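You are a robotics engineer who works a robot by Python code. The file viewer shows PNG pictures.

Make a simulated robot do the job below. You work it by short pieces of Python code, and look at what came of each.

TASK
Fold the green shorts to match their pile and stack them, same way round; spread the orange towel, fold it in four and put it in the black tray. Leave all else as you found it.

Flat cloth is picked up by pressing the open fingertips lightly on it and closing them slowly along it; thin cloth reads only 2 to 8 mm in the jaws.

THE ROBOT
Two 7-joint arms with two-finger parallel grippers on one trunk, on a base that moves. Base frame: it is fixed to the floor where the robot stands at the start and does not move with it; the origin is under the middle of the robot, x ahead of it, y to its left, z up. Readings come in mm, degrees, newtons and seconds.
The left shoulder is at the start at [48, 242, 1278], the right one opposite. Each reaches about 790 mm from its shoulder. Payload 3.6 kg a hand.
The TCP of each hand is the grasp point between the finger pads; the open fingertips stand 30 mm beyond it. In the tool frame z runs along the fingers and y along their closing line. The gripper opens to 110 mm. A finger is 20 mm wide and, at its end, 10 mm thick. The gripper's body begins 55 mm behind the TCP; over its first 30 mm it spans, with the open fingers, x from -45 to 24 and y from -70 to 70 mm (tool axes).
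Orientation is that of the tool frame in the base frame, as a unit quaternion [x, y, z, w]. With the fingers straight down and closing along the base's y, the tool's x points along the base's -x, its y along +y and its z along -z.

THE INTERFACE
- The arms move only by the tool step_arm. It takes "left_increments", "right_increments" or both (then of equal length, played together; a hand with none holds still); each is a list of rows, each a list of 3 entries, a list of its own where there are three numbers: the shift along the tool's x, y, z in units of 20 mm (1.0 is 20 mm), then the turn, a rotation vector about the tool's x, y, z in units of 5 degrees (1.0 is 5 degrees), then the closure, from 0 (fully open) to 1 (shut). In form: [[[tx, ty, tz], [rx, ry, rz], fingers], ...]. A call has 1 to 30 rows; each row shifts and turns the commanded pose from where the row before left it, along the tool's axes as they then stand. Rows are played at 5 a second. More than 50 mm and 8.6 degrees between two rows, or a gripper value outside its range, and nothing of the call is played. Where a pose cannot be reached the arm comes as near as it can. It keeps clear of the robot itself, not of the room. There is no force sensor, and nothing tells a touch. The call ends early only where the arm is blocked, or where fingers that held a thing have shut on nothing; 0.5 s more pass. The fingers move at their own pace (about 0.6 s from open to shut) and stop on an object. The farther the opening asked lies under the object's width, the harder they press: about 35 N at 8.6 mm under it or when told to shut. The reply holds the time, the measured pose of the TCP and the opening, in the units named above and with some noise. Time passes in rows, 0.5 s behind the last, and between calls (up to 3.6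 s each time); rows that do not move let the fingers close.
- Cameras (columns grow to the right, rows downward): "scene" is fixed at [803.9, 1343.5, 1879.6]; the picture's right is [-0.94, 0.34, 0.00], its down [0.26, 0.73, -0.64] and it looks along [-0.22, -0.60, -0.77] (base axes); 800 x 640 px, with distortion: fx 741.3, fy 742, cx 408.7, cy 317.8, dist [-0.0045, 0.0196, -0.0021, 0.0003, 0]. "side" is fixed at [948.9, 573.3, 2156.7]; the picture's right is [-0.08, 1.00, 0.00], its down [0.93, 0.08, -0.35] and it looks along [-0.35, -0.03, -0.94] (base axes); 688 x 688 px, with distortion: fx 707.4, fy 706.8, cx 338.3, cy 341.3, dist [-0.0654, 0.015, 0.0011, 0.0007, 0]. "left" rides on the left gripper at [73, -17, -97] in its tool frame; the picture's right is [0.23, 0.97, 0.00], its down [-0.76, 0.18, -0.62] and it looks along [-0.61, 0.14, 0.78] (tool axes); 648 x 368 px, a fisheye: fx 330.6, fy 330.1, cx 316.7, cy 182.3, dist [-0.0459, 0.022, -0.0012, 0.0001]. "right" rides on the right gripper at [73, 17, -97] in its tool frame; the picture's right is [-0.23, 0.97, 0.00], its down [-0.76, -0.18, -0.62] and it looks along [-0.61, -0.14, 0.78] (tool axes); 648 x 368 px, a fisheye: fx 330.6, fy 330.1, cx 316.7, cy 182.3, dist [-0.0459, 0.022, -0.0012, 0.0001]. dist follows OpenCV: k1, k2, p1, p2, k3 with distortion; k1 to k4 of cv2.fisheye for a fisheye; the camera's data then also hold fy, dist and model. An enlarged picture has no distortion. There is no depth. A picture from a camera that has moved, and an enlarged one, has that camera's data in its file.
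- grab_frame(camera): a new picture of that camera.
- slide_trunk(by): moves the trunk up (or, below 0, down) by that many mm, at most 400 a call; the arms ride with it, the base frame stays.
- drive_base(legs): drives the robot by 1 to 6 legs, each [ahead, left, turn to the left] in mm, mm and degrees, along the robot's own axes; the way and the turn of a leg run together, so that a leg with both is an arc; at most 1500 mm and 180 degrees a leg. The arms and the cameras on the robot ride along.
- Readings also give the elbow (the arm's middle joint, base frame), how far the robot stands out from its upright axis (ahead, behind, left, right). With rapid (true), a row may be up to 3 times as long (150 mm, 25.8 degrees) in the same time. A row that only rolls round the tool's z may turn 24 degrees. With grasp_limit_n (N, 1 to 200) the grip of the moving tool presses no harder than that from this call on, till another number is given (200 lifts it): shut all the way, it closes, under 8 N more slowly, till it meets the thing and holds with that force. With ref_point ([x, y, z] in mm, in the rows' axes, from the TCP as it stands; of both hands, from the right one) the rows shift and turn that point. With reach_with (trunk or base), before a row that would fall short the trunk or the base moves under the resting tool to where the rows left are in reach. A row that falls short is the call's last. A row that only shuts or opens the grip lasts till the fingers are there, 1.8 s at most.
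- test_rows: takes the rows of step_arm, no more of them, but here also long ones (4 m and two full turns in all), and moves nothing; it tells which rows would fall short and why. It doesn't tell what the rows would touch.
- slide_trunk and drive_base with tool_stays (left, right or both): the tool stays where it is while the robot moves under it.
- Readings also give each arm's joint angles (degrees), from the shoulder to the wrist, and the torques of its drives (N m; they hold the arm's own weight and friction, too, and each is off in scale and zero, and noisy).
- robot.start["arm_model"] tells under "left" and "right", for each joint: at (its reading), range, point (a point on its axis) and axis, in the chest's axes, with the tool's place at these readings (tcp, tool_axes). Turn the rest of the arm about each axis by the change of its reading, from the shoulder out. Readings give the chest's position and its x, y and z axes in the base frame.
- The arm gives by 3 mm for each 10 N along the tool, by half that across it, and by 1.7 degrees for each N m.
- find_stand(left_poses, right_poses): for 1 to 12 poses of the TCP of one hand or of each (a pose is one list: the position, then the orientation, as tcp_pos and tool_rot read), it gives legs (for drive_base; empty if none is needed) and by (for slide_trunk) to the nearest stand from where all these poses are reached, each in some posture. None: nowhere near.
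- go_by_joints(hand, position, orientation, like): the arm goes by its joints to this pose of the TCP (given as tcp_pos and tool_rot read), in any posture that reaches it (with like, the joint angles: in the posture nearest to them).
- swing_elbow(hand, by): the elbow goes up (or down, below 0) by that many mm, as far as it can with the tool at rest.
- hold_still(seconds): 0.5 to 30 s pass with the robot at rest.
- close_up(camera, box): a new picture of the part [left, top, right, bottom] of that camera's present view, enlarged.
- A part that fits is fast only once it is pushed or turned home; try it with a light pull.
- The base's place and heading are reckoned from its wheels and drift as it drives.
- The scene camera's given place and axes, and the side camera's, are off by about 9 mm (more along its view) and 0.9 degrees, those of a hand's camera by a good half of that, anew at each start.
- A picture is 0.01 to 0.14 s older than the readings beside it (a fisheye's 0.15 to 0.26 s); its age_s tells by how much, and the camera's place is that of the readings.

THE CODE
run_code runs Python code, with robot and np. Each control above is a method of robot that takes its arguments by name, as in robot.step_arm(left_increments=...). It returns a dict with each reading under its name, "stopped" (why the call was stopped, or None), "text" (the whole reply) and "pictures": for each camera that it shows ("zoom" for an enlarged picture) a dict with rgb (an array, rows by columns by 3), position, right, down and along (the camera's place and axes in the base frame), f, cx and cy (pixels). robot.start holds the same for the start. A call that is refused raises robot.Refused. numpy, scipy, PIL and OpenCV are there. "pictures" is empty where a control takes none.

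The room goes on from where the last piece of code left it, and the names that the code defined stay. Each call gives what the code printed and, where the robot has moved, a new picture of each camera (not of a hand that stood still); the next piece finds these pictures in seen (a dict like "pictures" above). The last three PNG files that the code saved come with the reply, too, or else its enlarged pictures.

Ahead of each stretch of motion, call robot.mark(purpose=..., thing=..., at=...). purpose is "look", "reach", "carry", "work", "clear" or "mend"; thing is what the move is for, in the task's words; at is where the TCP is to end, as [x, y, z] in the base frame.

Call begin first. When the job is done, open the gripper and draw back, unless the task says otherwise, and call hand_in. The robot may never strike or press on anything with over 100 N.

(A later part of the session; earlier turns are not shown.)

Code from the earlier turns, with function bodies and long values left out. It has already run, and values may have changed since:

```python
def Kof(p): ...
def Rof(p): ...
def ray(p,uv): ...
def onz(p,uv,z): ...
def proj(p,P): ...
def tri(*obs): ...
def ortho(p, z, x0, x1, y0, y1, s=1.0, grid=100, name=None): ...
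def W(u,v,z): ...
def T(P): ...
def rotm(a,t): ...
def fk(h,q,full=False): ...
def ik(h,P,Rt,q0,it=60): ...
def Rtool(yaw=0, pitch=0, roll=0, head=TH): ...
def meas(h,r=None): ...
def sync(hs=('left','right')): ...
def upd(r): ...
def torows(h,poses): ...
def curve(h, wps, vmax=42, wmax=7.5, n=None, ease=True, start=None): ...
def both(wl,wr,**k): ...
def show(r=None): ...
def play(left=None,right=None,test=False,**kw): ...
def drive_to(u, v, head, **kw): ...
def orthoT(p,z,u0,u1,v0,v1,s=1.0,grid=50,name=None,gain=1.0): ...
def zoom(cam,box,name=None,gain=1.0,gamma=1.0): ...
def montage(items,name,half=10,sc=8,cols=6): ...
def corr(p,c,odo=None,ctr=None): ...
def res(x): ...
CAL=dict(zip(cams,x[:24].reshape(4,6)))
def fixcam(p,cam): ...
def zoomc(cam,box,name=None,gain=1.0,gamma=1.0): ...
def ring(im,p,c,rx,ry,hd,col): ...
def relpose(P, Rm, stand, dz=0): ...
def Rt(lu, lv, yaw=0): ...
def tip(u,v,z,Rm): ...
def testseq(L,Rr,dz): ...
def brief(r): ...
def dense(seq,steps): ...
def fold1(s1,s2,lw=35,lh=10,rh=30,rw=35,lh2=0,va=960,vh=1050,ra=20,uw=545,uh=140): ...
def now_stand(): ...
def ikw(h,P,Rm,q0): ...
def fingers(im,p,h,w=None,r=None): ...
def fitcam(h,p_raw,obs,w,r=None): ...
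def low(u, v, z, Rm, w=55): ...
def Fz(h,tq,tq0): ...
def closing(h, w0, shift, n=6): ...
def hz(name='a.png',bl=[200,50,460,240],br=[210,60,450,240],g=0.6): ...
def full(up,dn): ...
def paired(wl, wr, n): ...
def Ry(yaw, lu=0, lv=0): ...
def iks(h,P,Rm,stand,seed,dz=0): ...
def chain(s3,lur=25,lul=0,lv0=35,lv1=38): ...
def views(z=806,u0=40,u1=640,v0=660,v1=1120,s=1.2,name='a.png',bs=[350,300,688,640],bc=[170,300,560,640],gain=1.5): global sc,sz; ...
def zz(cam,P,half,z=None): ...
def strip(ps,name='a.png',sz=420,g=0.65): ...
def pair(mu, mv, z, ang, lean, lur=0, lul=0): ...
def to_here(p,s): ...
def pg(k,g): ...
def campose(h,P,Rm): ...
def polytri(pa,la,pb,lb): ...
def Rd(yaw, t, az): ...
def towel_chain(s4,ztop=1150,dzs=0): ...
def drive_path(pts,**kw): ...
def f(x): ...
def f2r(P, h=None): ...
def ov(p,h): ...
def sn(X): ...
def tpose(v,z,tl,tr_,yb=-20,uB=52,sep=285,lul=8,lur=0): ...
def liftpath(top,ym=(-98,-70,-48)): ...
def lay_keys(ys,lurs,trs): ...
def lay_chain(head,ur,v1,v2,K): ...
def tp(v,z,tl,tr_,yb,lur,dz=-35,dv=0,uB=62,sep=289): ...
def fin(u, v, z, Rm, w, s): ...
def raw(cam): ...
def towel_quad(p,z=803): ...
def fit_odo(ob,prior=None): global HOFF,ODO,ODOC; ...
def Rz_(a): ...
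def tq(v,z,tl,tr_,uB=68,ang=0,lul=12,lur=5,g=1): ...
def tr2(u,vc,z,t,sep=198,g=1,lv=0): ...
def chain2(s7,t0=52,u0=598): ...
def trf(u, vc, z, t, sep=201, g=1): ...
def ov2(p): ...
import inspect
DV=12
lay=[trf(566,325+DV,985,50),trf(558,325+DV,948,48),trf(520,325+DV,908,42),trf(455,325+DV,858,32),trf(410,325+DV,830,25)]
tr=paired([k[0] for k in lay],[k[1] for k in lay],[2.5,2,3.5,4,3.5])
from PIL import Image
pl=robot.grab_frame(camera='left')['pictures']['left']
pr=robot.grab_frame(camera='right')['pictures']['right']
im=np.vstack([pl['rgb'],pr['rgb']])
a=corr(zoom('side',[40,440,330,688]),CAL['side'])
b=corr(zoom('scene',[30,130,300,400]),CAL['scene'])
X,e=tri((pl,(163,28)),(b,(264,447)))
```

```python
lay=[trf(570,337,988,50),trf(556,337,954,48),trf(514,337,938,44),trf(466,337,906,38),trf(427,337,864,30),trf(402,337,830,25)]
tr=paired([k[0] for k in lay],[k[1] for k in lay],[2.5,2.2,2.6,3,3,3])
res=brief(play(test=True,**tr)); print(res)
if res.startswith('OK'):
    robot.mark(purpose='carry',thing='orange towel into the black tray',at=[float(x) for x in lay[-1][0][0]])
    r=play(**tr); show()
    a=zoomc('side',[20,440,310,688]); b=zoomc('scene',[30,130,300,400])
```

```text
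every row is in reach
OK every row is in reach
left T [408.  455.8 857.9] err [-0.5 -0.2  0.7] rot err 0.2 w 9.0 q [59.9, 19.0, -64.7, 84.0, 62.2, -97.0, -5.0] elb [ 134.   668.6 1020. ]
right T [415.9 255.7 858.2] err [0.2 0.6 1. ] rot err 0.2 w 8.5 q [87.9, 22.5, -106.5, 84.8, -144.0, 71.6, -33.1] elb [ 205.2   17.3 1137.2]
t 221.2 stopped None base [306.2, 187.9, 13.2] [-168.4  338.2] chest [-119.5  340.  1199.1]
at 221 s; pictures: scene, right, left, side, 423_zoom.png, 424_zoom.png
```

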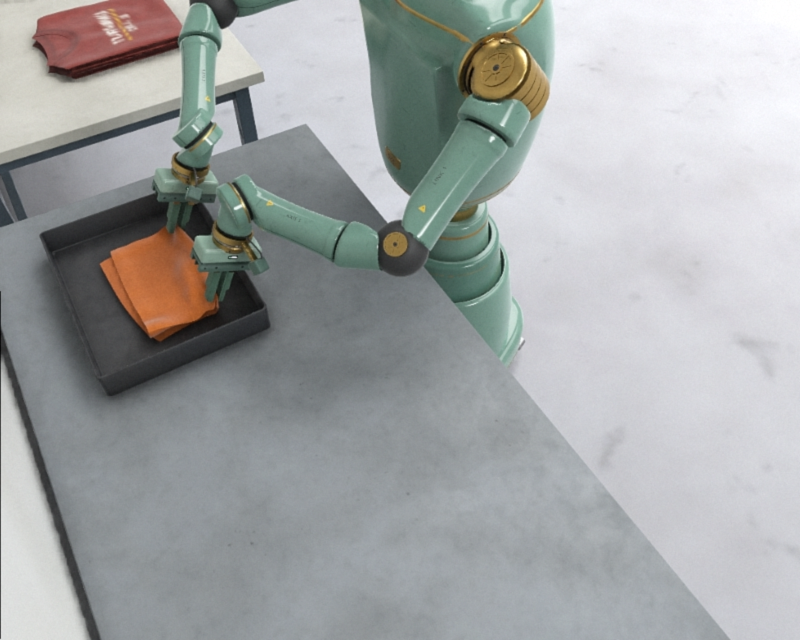

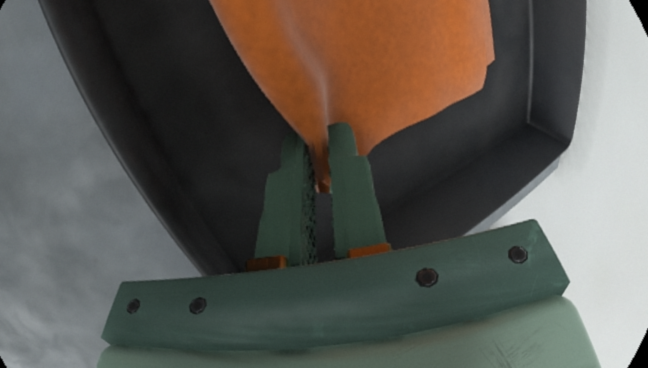

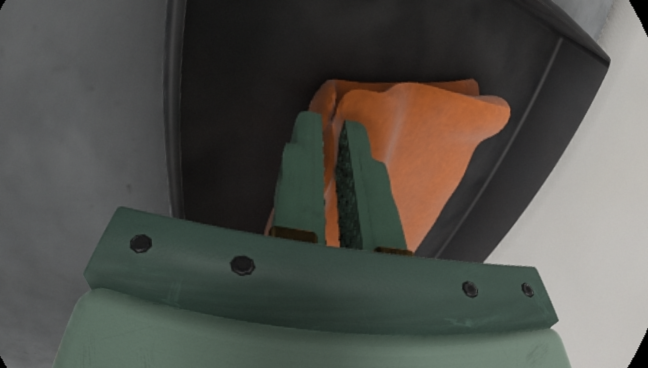

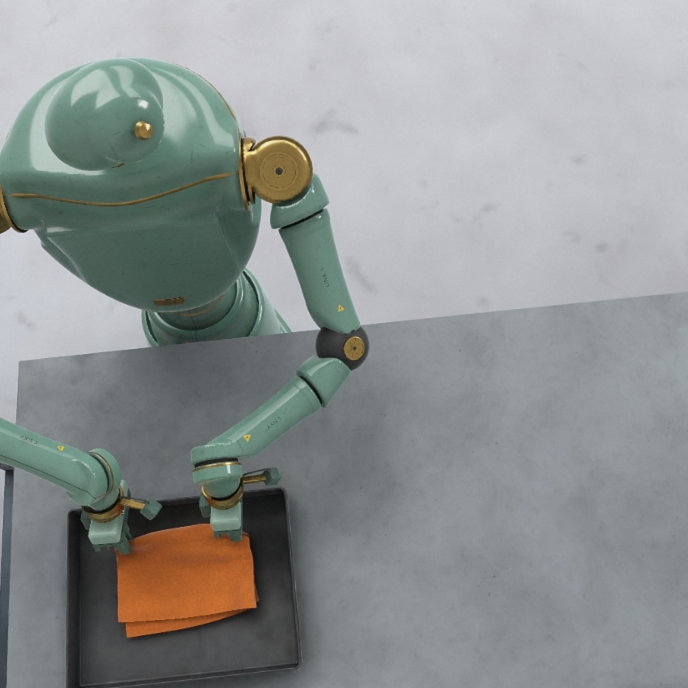

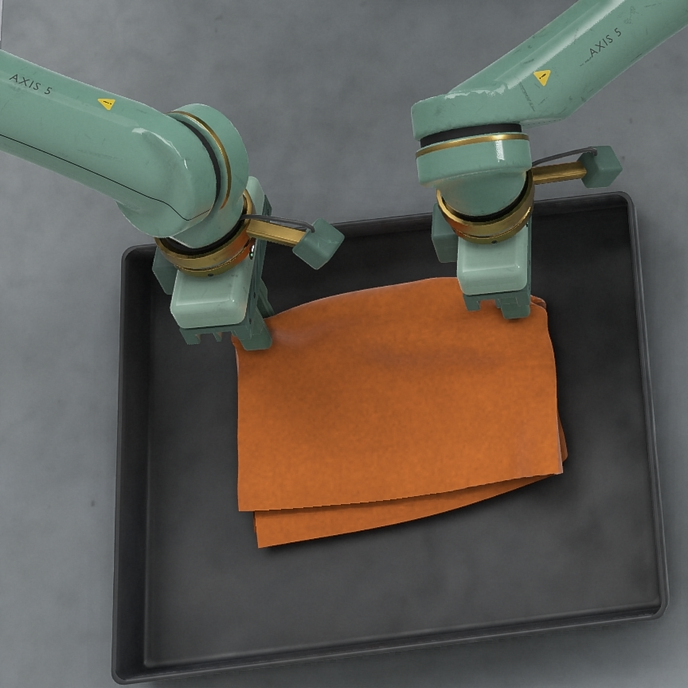

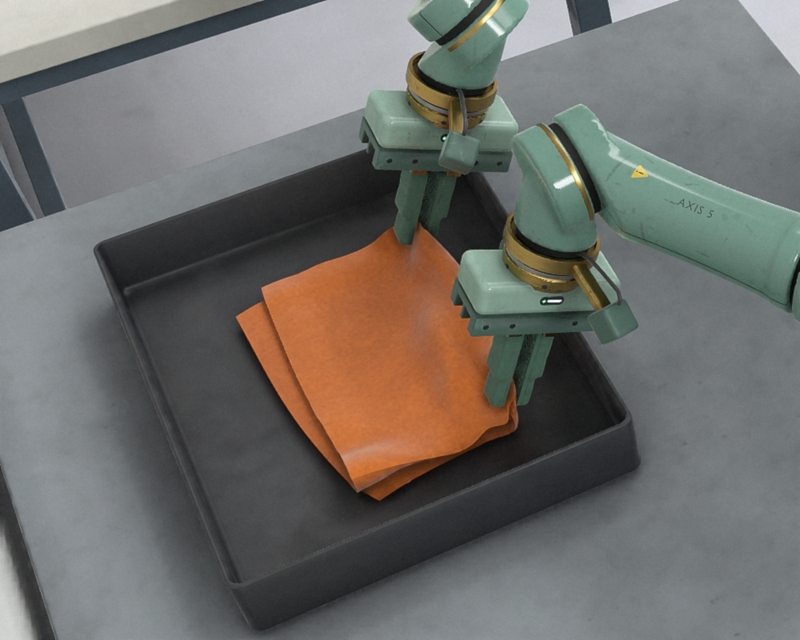

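```python
a=corr(zoom('side',[100,505,280,660],'s1.png',gamma=0.8),CAL['side']); b=corr(zoom('scene',[85,215,245,350],'s2.png',gamma=0.8),CAL['scene'])
pr=seen['right']; pl=seen['left']
im=np.vstack([pl['rgb'],pr['rgb']])
Image.fromarray(im).resize((1296,1472),Image.LANCZOS).save('hands.png')
```

```text
at 221 s; pictures: s1.png, s2.png, hands.png
```

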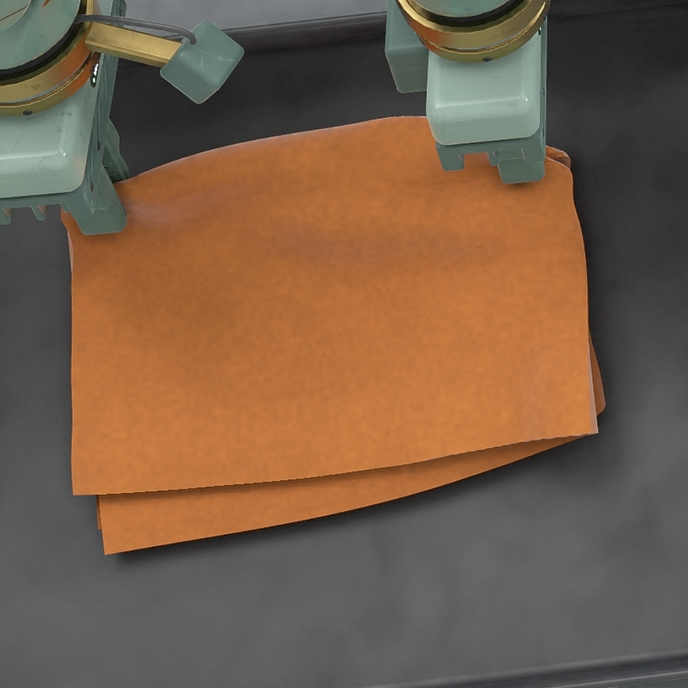

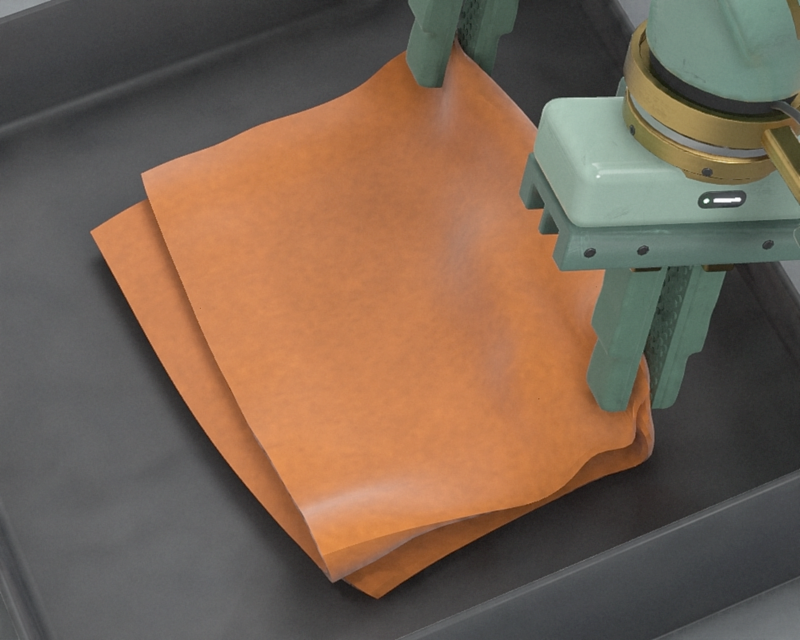

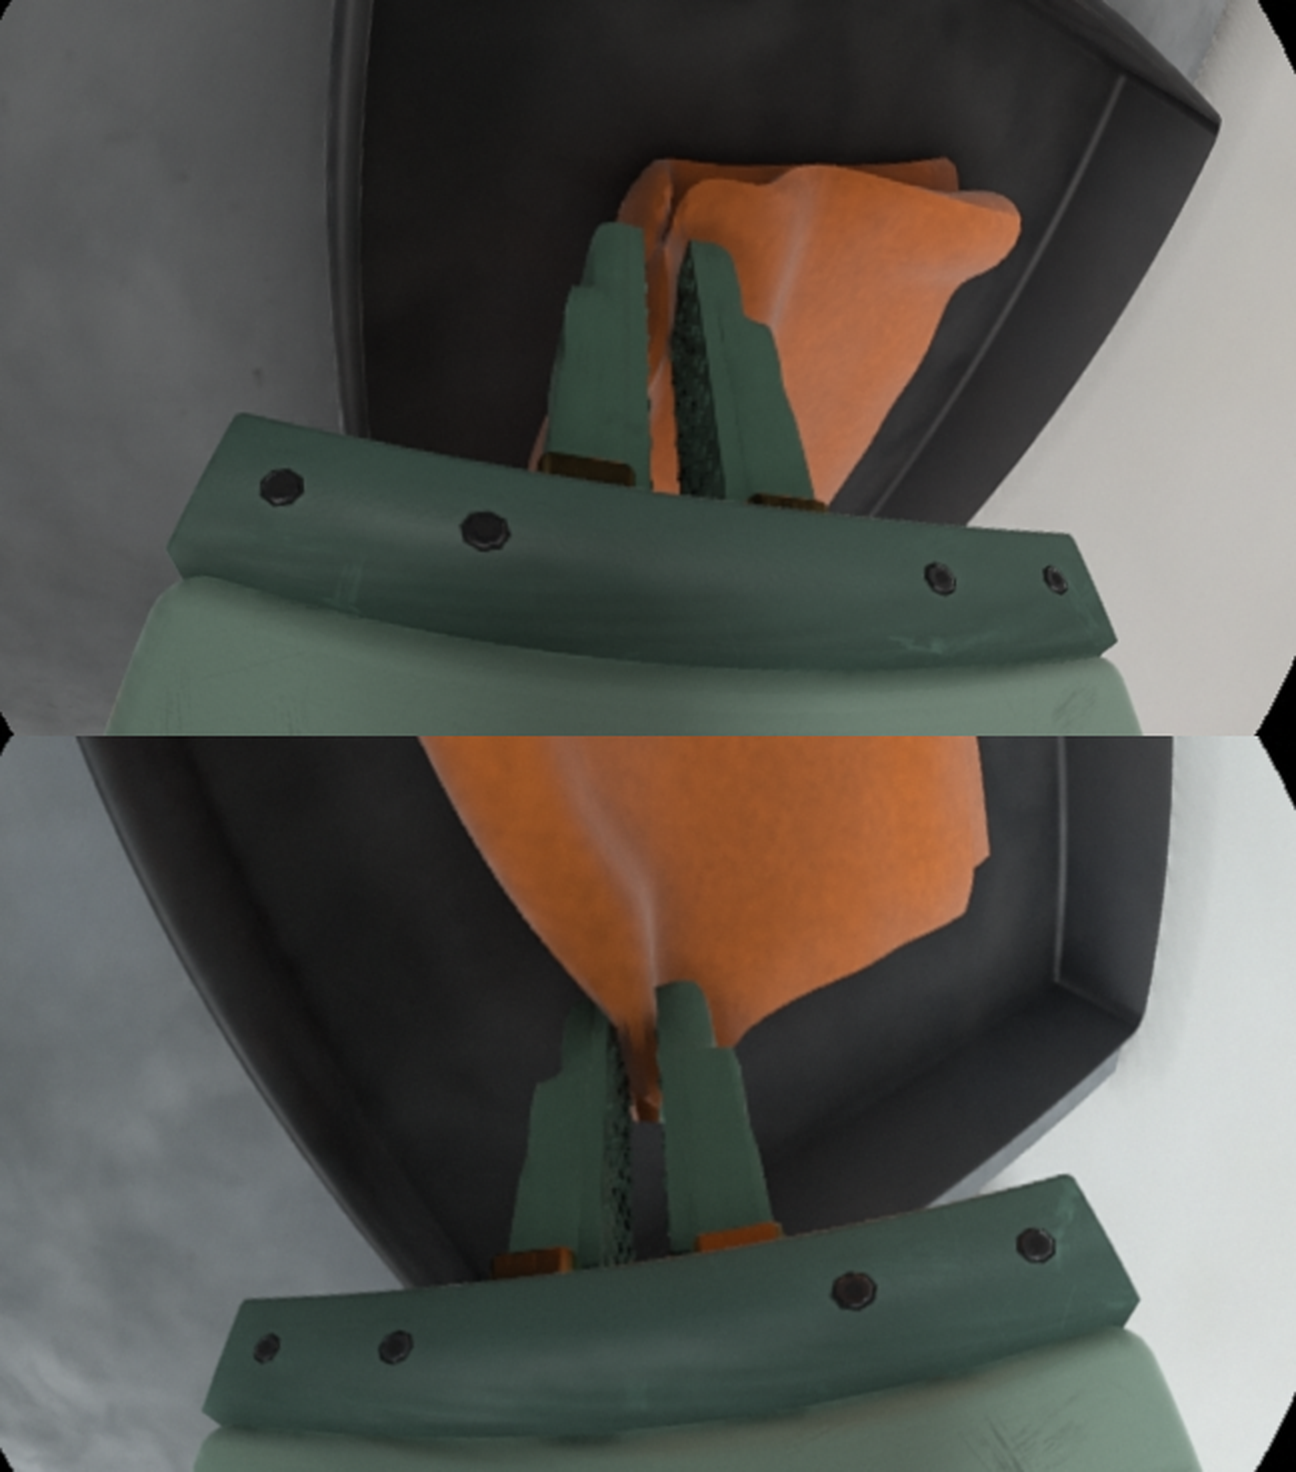

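```python
for nm,ua,ub in (('top R',(73,494),(142,174)),('low R',(105,554),(91,232)),('top L',(598,433),(328,565)),('low L',(605,410),(377,597))):
    X,e=tri((a,ua),(b,ub)); print(nm,T(X).round(),e)
print('bottom R',T(onz(a,(98,528),808)).round())
for uv in ((250,142),(400,117),(570,160),(66,215)): print(uv,T(onz(a,uv,825)).round())
```

```text
top R [530. 209. 823.] [0.6, 0.6]
low R [558. 221. 814.] [0.6, 0.6]
top L [530. 455. 832.] [0.2, 0.2]
low L [519. 456. 806.] [0.9, 0.9]
bottom R [546. 216. 808.]
(250, 142) [379. 295. 825.]
(400, 117) [375. 368. 825.]
(570, 160) [405. 449. 825.]
(66, 215) [404. 206. 825.]
at 221 s; pictures: none, as the robot has not moved
```

```python
g1=1-30/110
rel=[trf(401,337,833,25,g=g1),trf(399,337,836,25,g=g1),trf(386,337,849,22,g=g1),trf(366,337,882,18,g=g1),trf(335,337,945,15,g=0.45)]
tr=paired([k[0] for k in rel],[k[1] for k in rel],[2,1.5,2.5,2.5,3])
res=brief(play(test=True,**tr)); print(res)
if res.startswith('OK'):
    robot.mark(purpose='clear',thing='orange towel in the black tray',at=[float(x) for x in rel[-1][0][0]])
    r=play(**tr); show()
    a=corr(zoom('side',[100,505,280,660],'s1.png',gamma=0.8),CAL['side']); b=corr(zoom('scene',[85,215,245,350],'s2.png',gamma=0.8),CAL['scene'])
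```

```text
every row is in reach
OK every row is in reach
left T [346.2 454.1 974.2] err [-0.2  0.3  0.2] rot err 0.4 w 60.5 q [71.9, 23.8, -63.8, 100.9, 99.3, -127.1, 19.2] elb [ 157.4  694.8 1079. ]
right T [353.2 253.4 974.9] err [-0.5  0.4  0.9] rot err 0.3 w 60.8 q [102.8, 28.3, -103.2, 101.7, -129.1, 88.8, -39.6] elb [ 201.3  -12.6 1215. ]
t 224.4 stopped None base [306.2, 187.9, 13.2] [-168.4  338.2] chest [-119.4  339.8 1199. ]
at 224 s; pictures: scene, right, left, side, s1.png, s2.png
```

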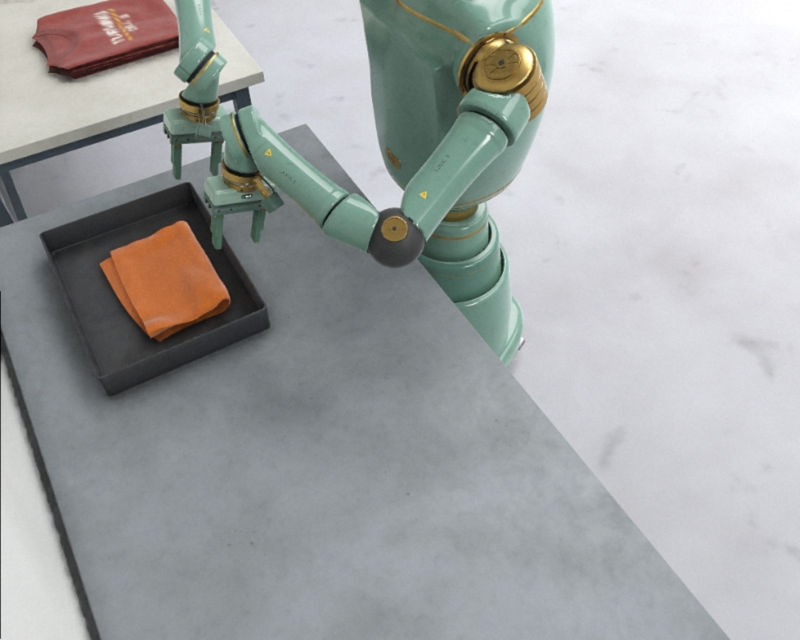

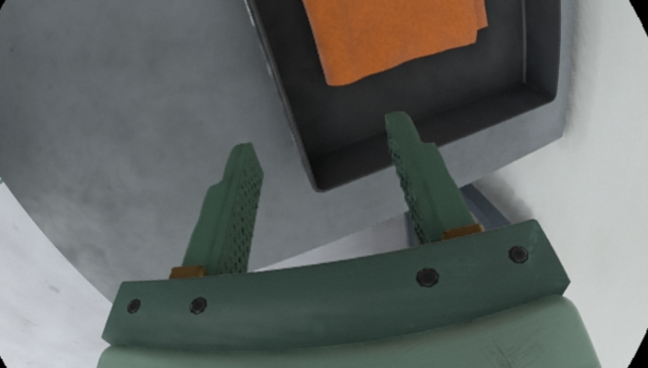

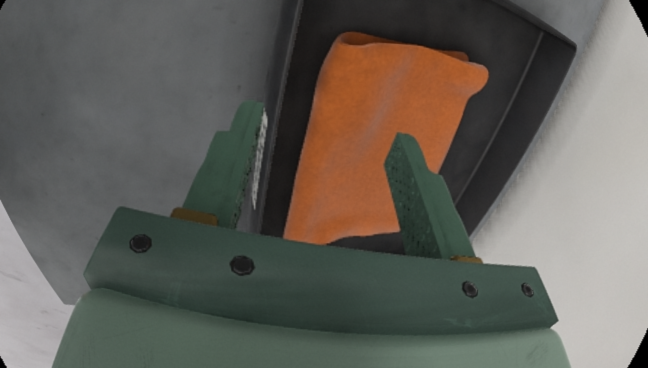

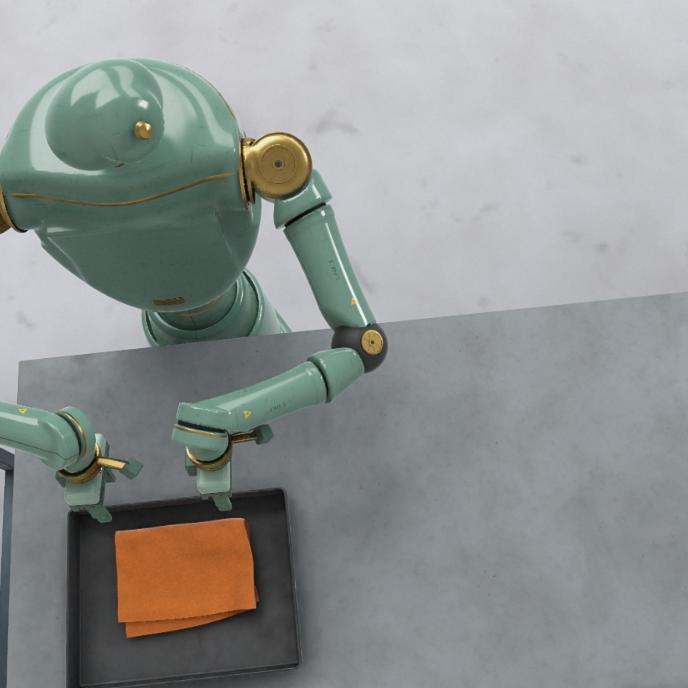

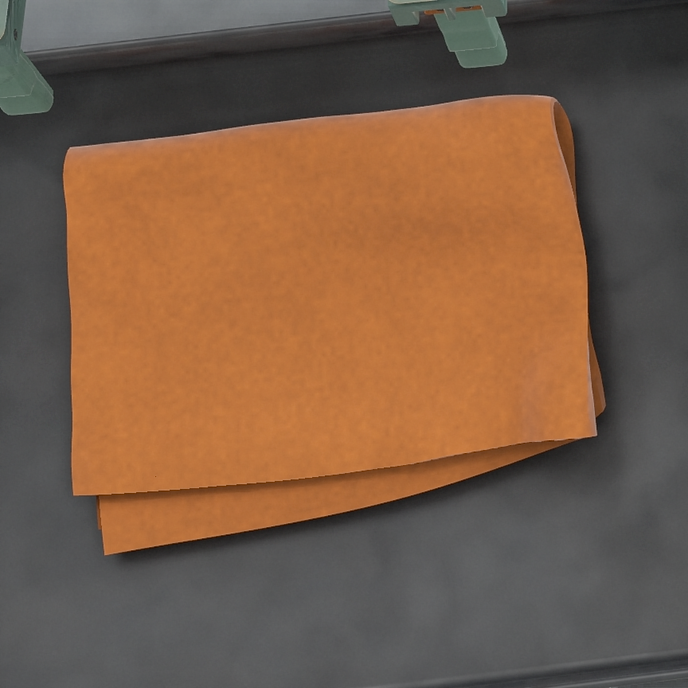

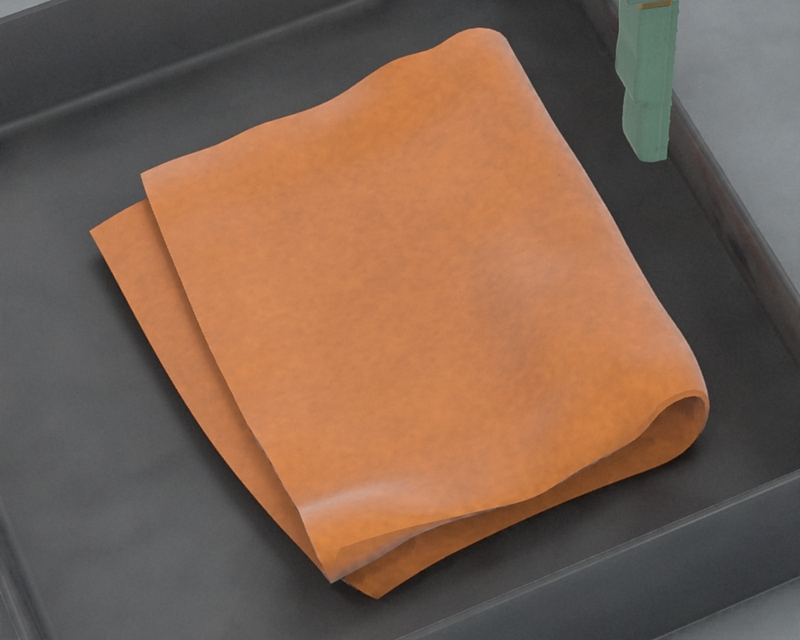

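```python
for nm,ua,ub in (('top R',(73,494),(142,174)),('low R',(105,554),(91,232)),('top L',(596,435),(330,575)),('low L',(605,410),(377,597)),('fold R',(68,150),(480,29)),('fold L',(552,100),(700,392))):
    X,e=tri((a,ua),(b,ub)); print(nm,T(X).round(),e)
c=zoom('side',[105,595,175,650],'c1.png',gamma=0.8); d=zoom('scene',[90,235,150,290],'c2.png',gamma=0.8)
pr=seen['right']; pl=seen['left']
i1=Image.fromarray(pr['rgb'][0:130,280:540]).resize((1300,650),Image.LANCZOS); i2=Image.fromarray(pl['rgb'][10:260,260:520]).resize((780,750),Image.LANCZOS)
im=Image.new('RGB',(1300,1400)); im.paste(i1,(0,0)); im.paste(i2,(0,650)); im.save('hands.png')
```

```text
top R [530. 209. 823.] [0.6, 0.6]
low R [558. 221. 814.] [0.6, 0.6]
top L [531. 453. 825.] [0.1, 0.1]
low L [519. 456. 806.] [0.9, 0.9]
fold R [378. 210. 835.] [3.8, 3.8]
fold L [376. 443. 829.] [0.4, 0.4]
at 224 s; pictures: c1.png, c2.png, hands.png
```

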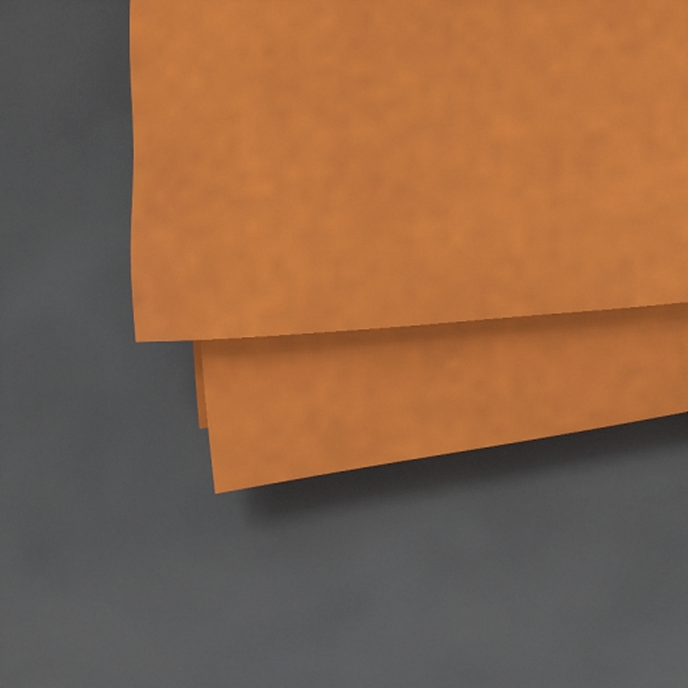

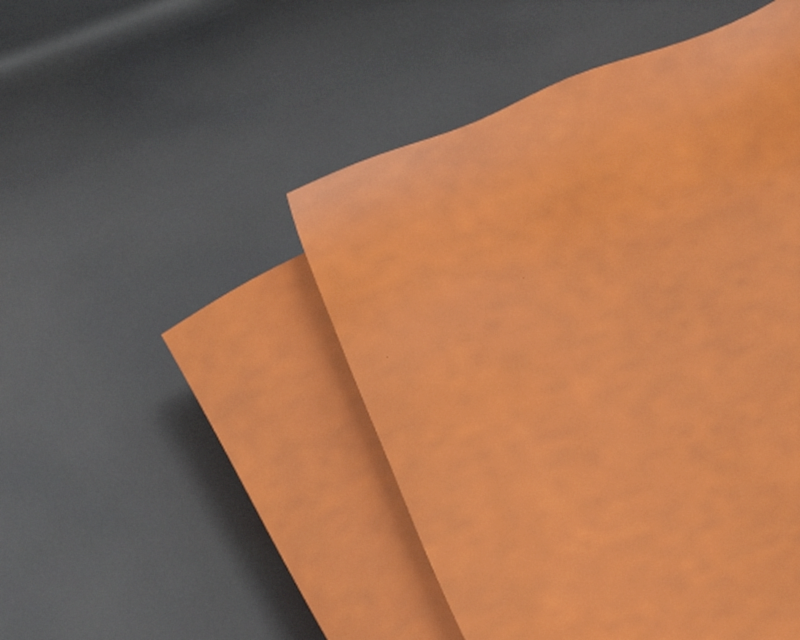

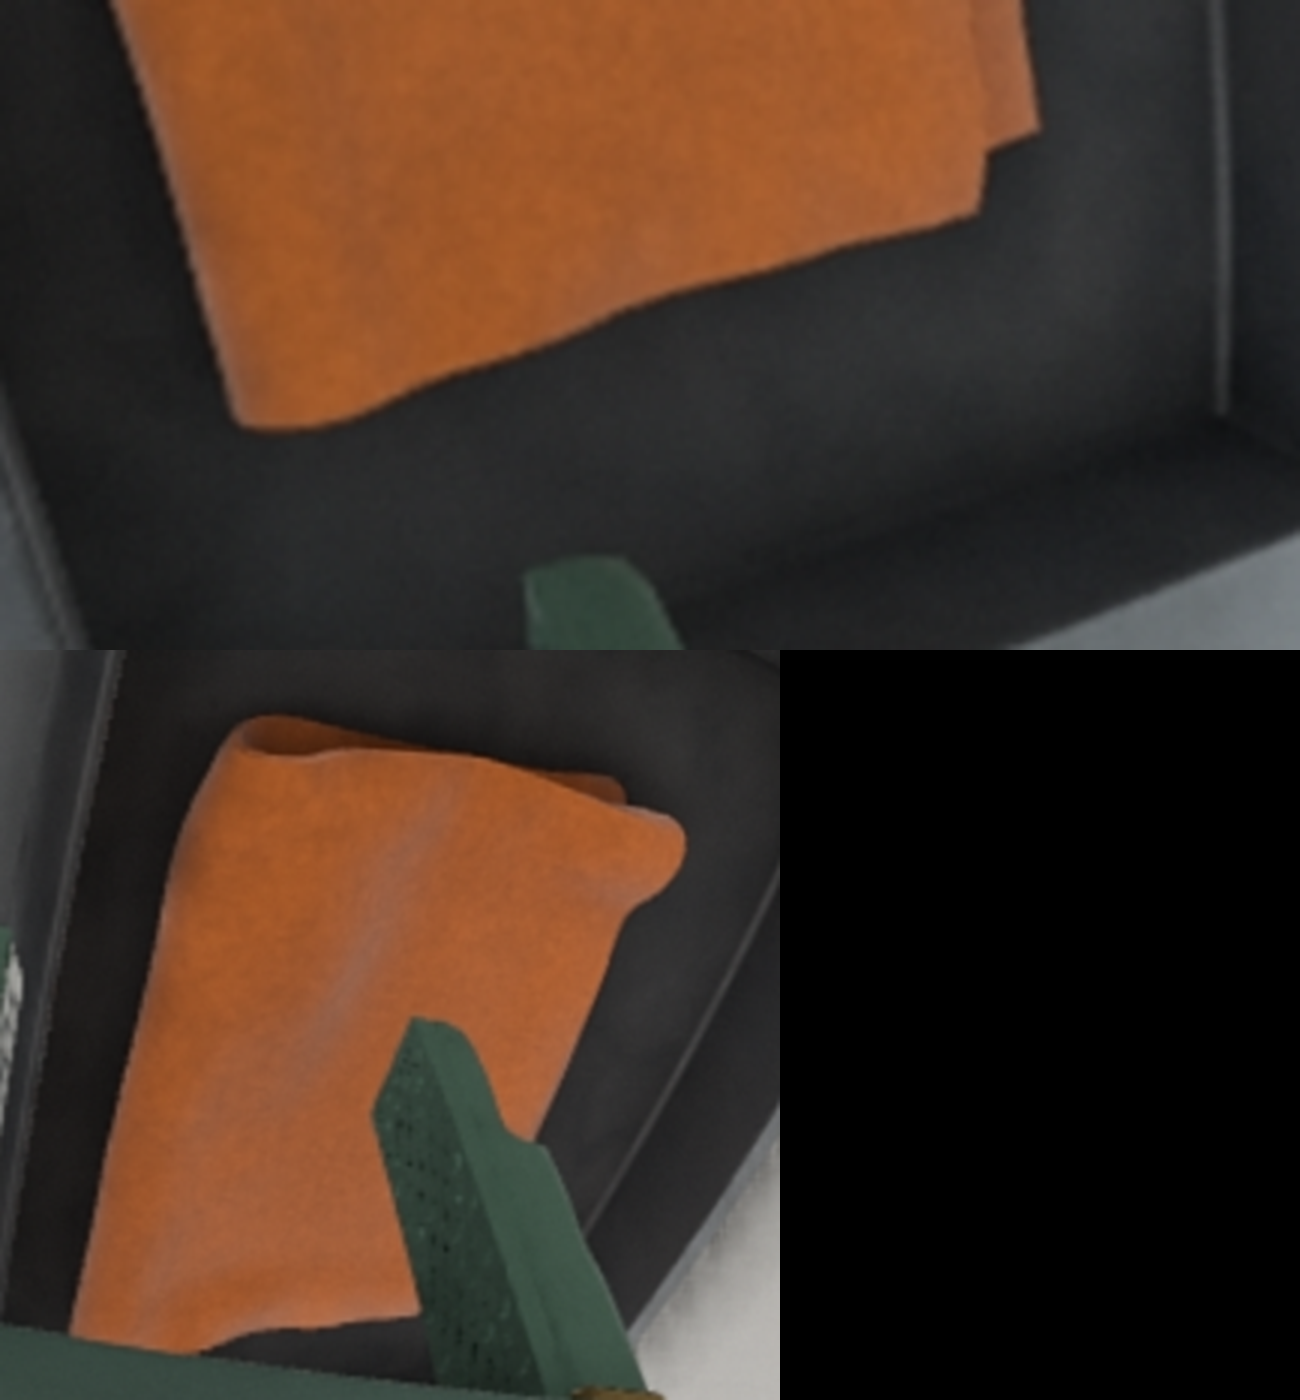

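```python
fin=[trf(290,337,1000,25,sep=260,g=0)]
tr=paired([k[0] for k in fin],[k[1] for k in fin],[4])
res=brief(play(test=True,**tr)); print(res)
if res.startswith('OK'):
    robot.mark(purpose='clear',thing='orange towel in the black tray',at=[float(x) for x in fin[-1][0][0]])
    r=play(**tr); show()
    a=zoomc('side',[40,470,330,688]); b=zoomc('scene',[30,170,280,400])
```

```text
every row is in reach
OK every row is in reach
left T [ 295.3  481.7 1026.9] err [-0.1  0.2 -0.3] rot err 0.5 w 110.0 q [76.1, 34.1, -65.2, 122.5, 103.2, -131.4, 33.0] elb [ 141.7  744.6 1108.1]
right T [ 305.   222.4 1027.9] err [0.2 0.7 0.7] rot err 0.3 w 109.7 q [110.5, 38.5, -103.5, 123.1, -137.7, 93.0, -29.6] elb [ 172.1  -62.9 1248.2]
t 225.8 stopped None base [306.2, 187.9, 13.2] [-168.4  338.2] chest [-119.6  340.1 1199.4]
at 226 s; pictures: scene, right, left, side, 437_zoom.png, 438_zoom.png
```

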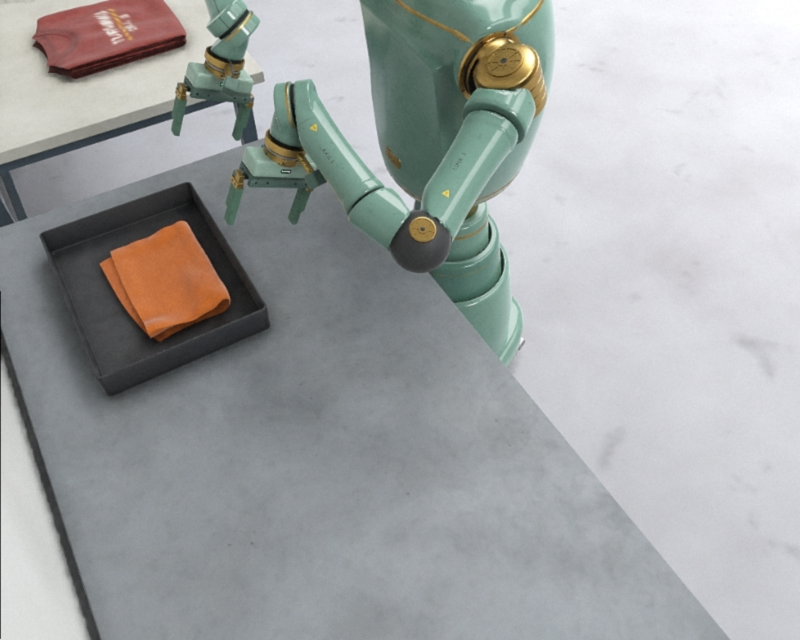

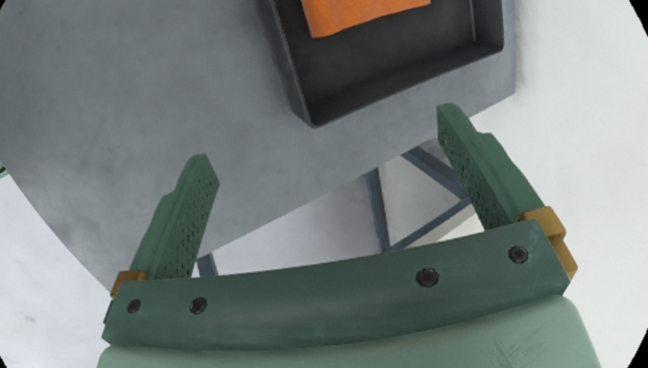

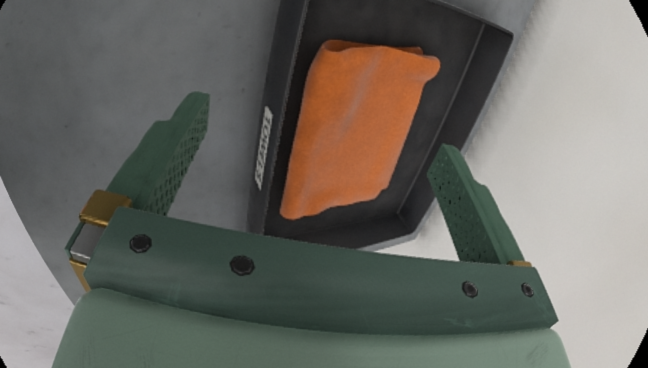

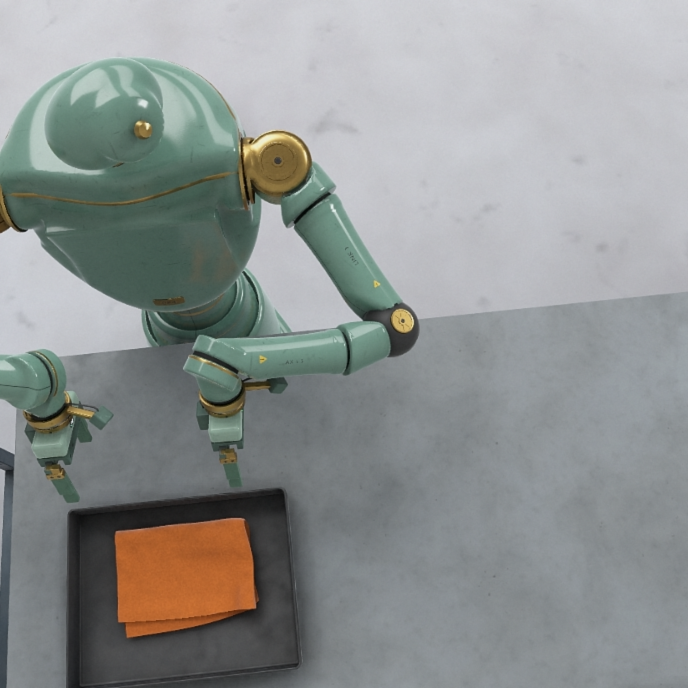

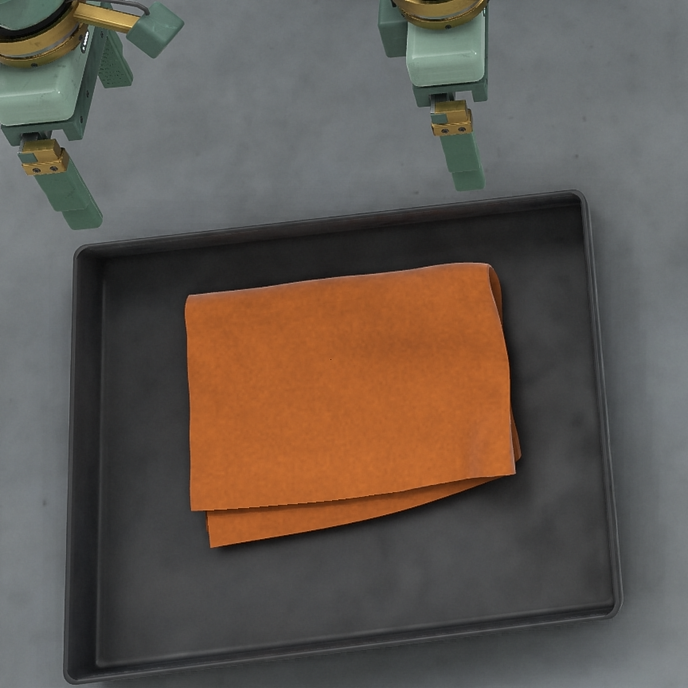

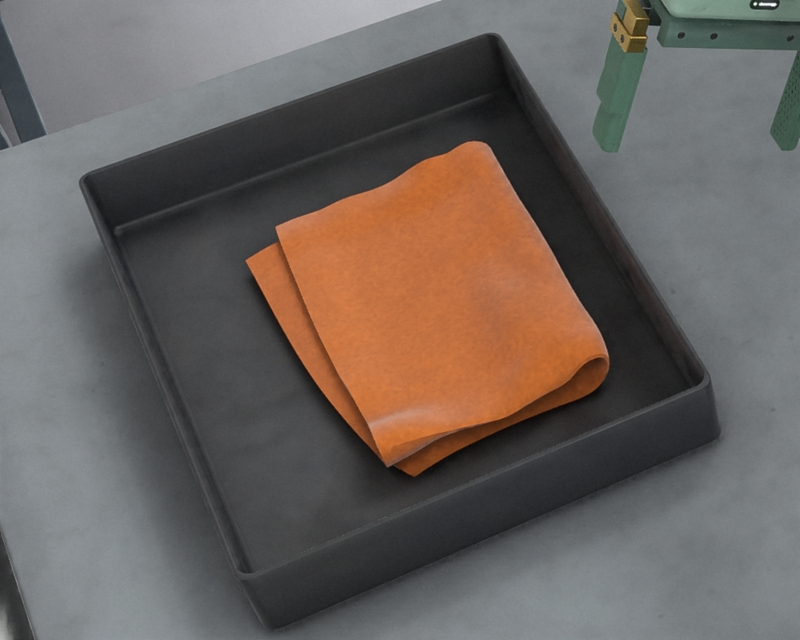

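Request:
hand_in()

```text
Handed in.
```

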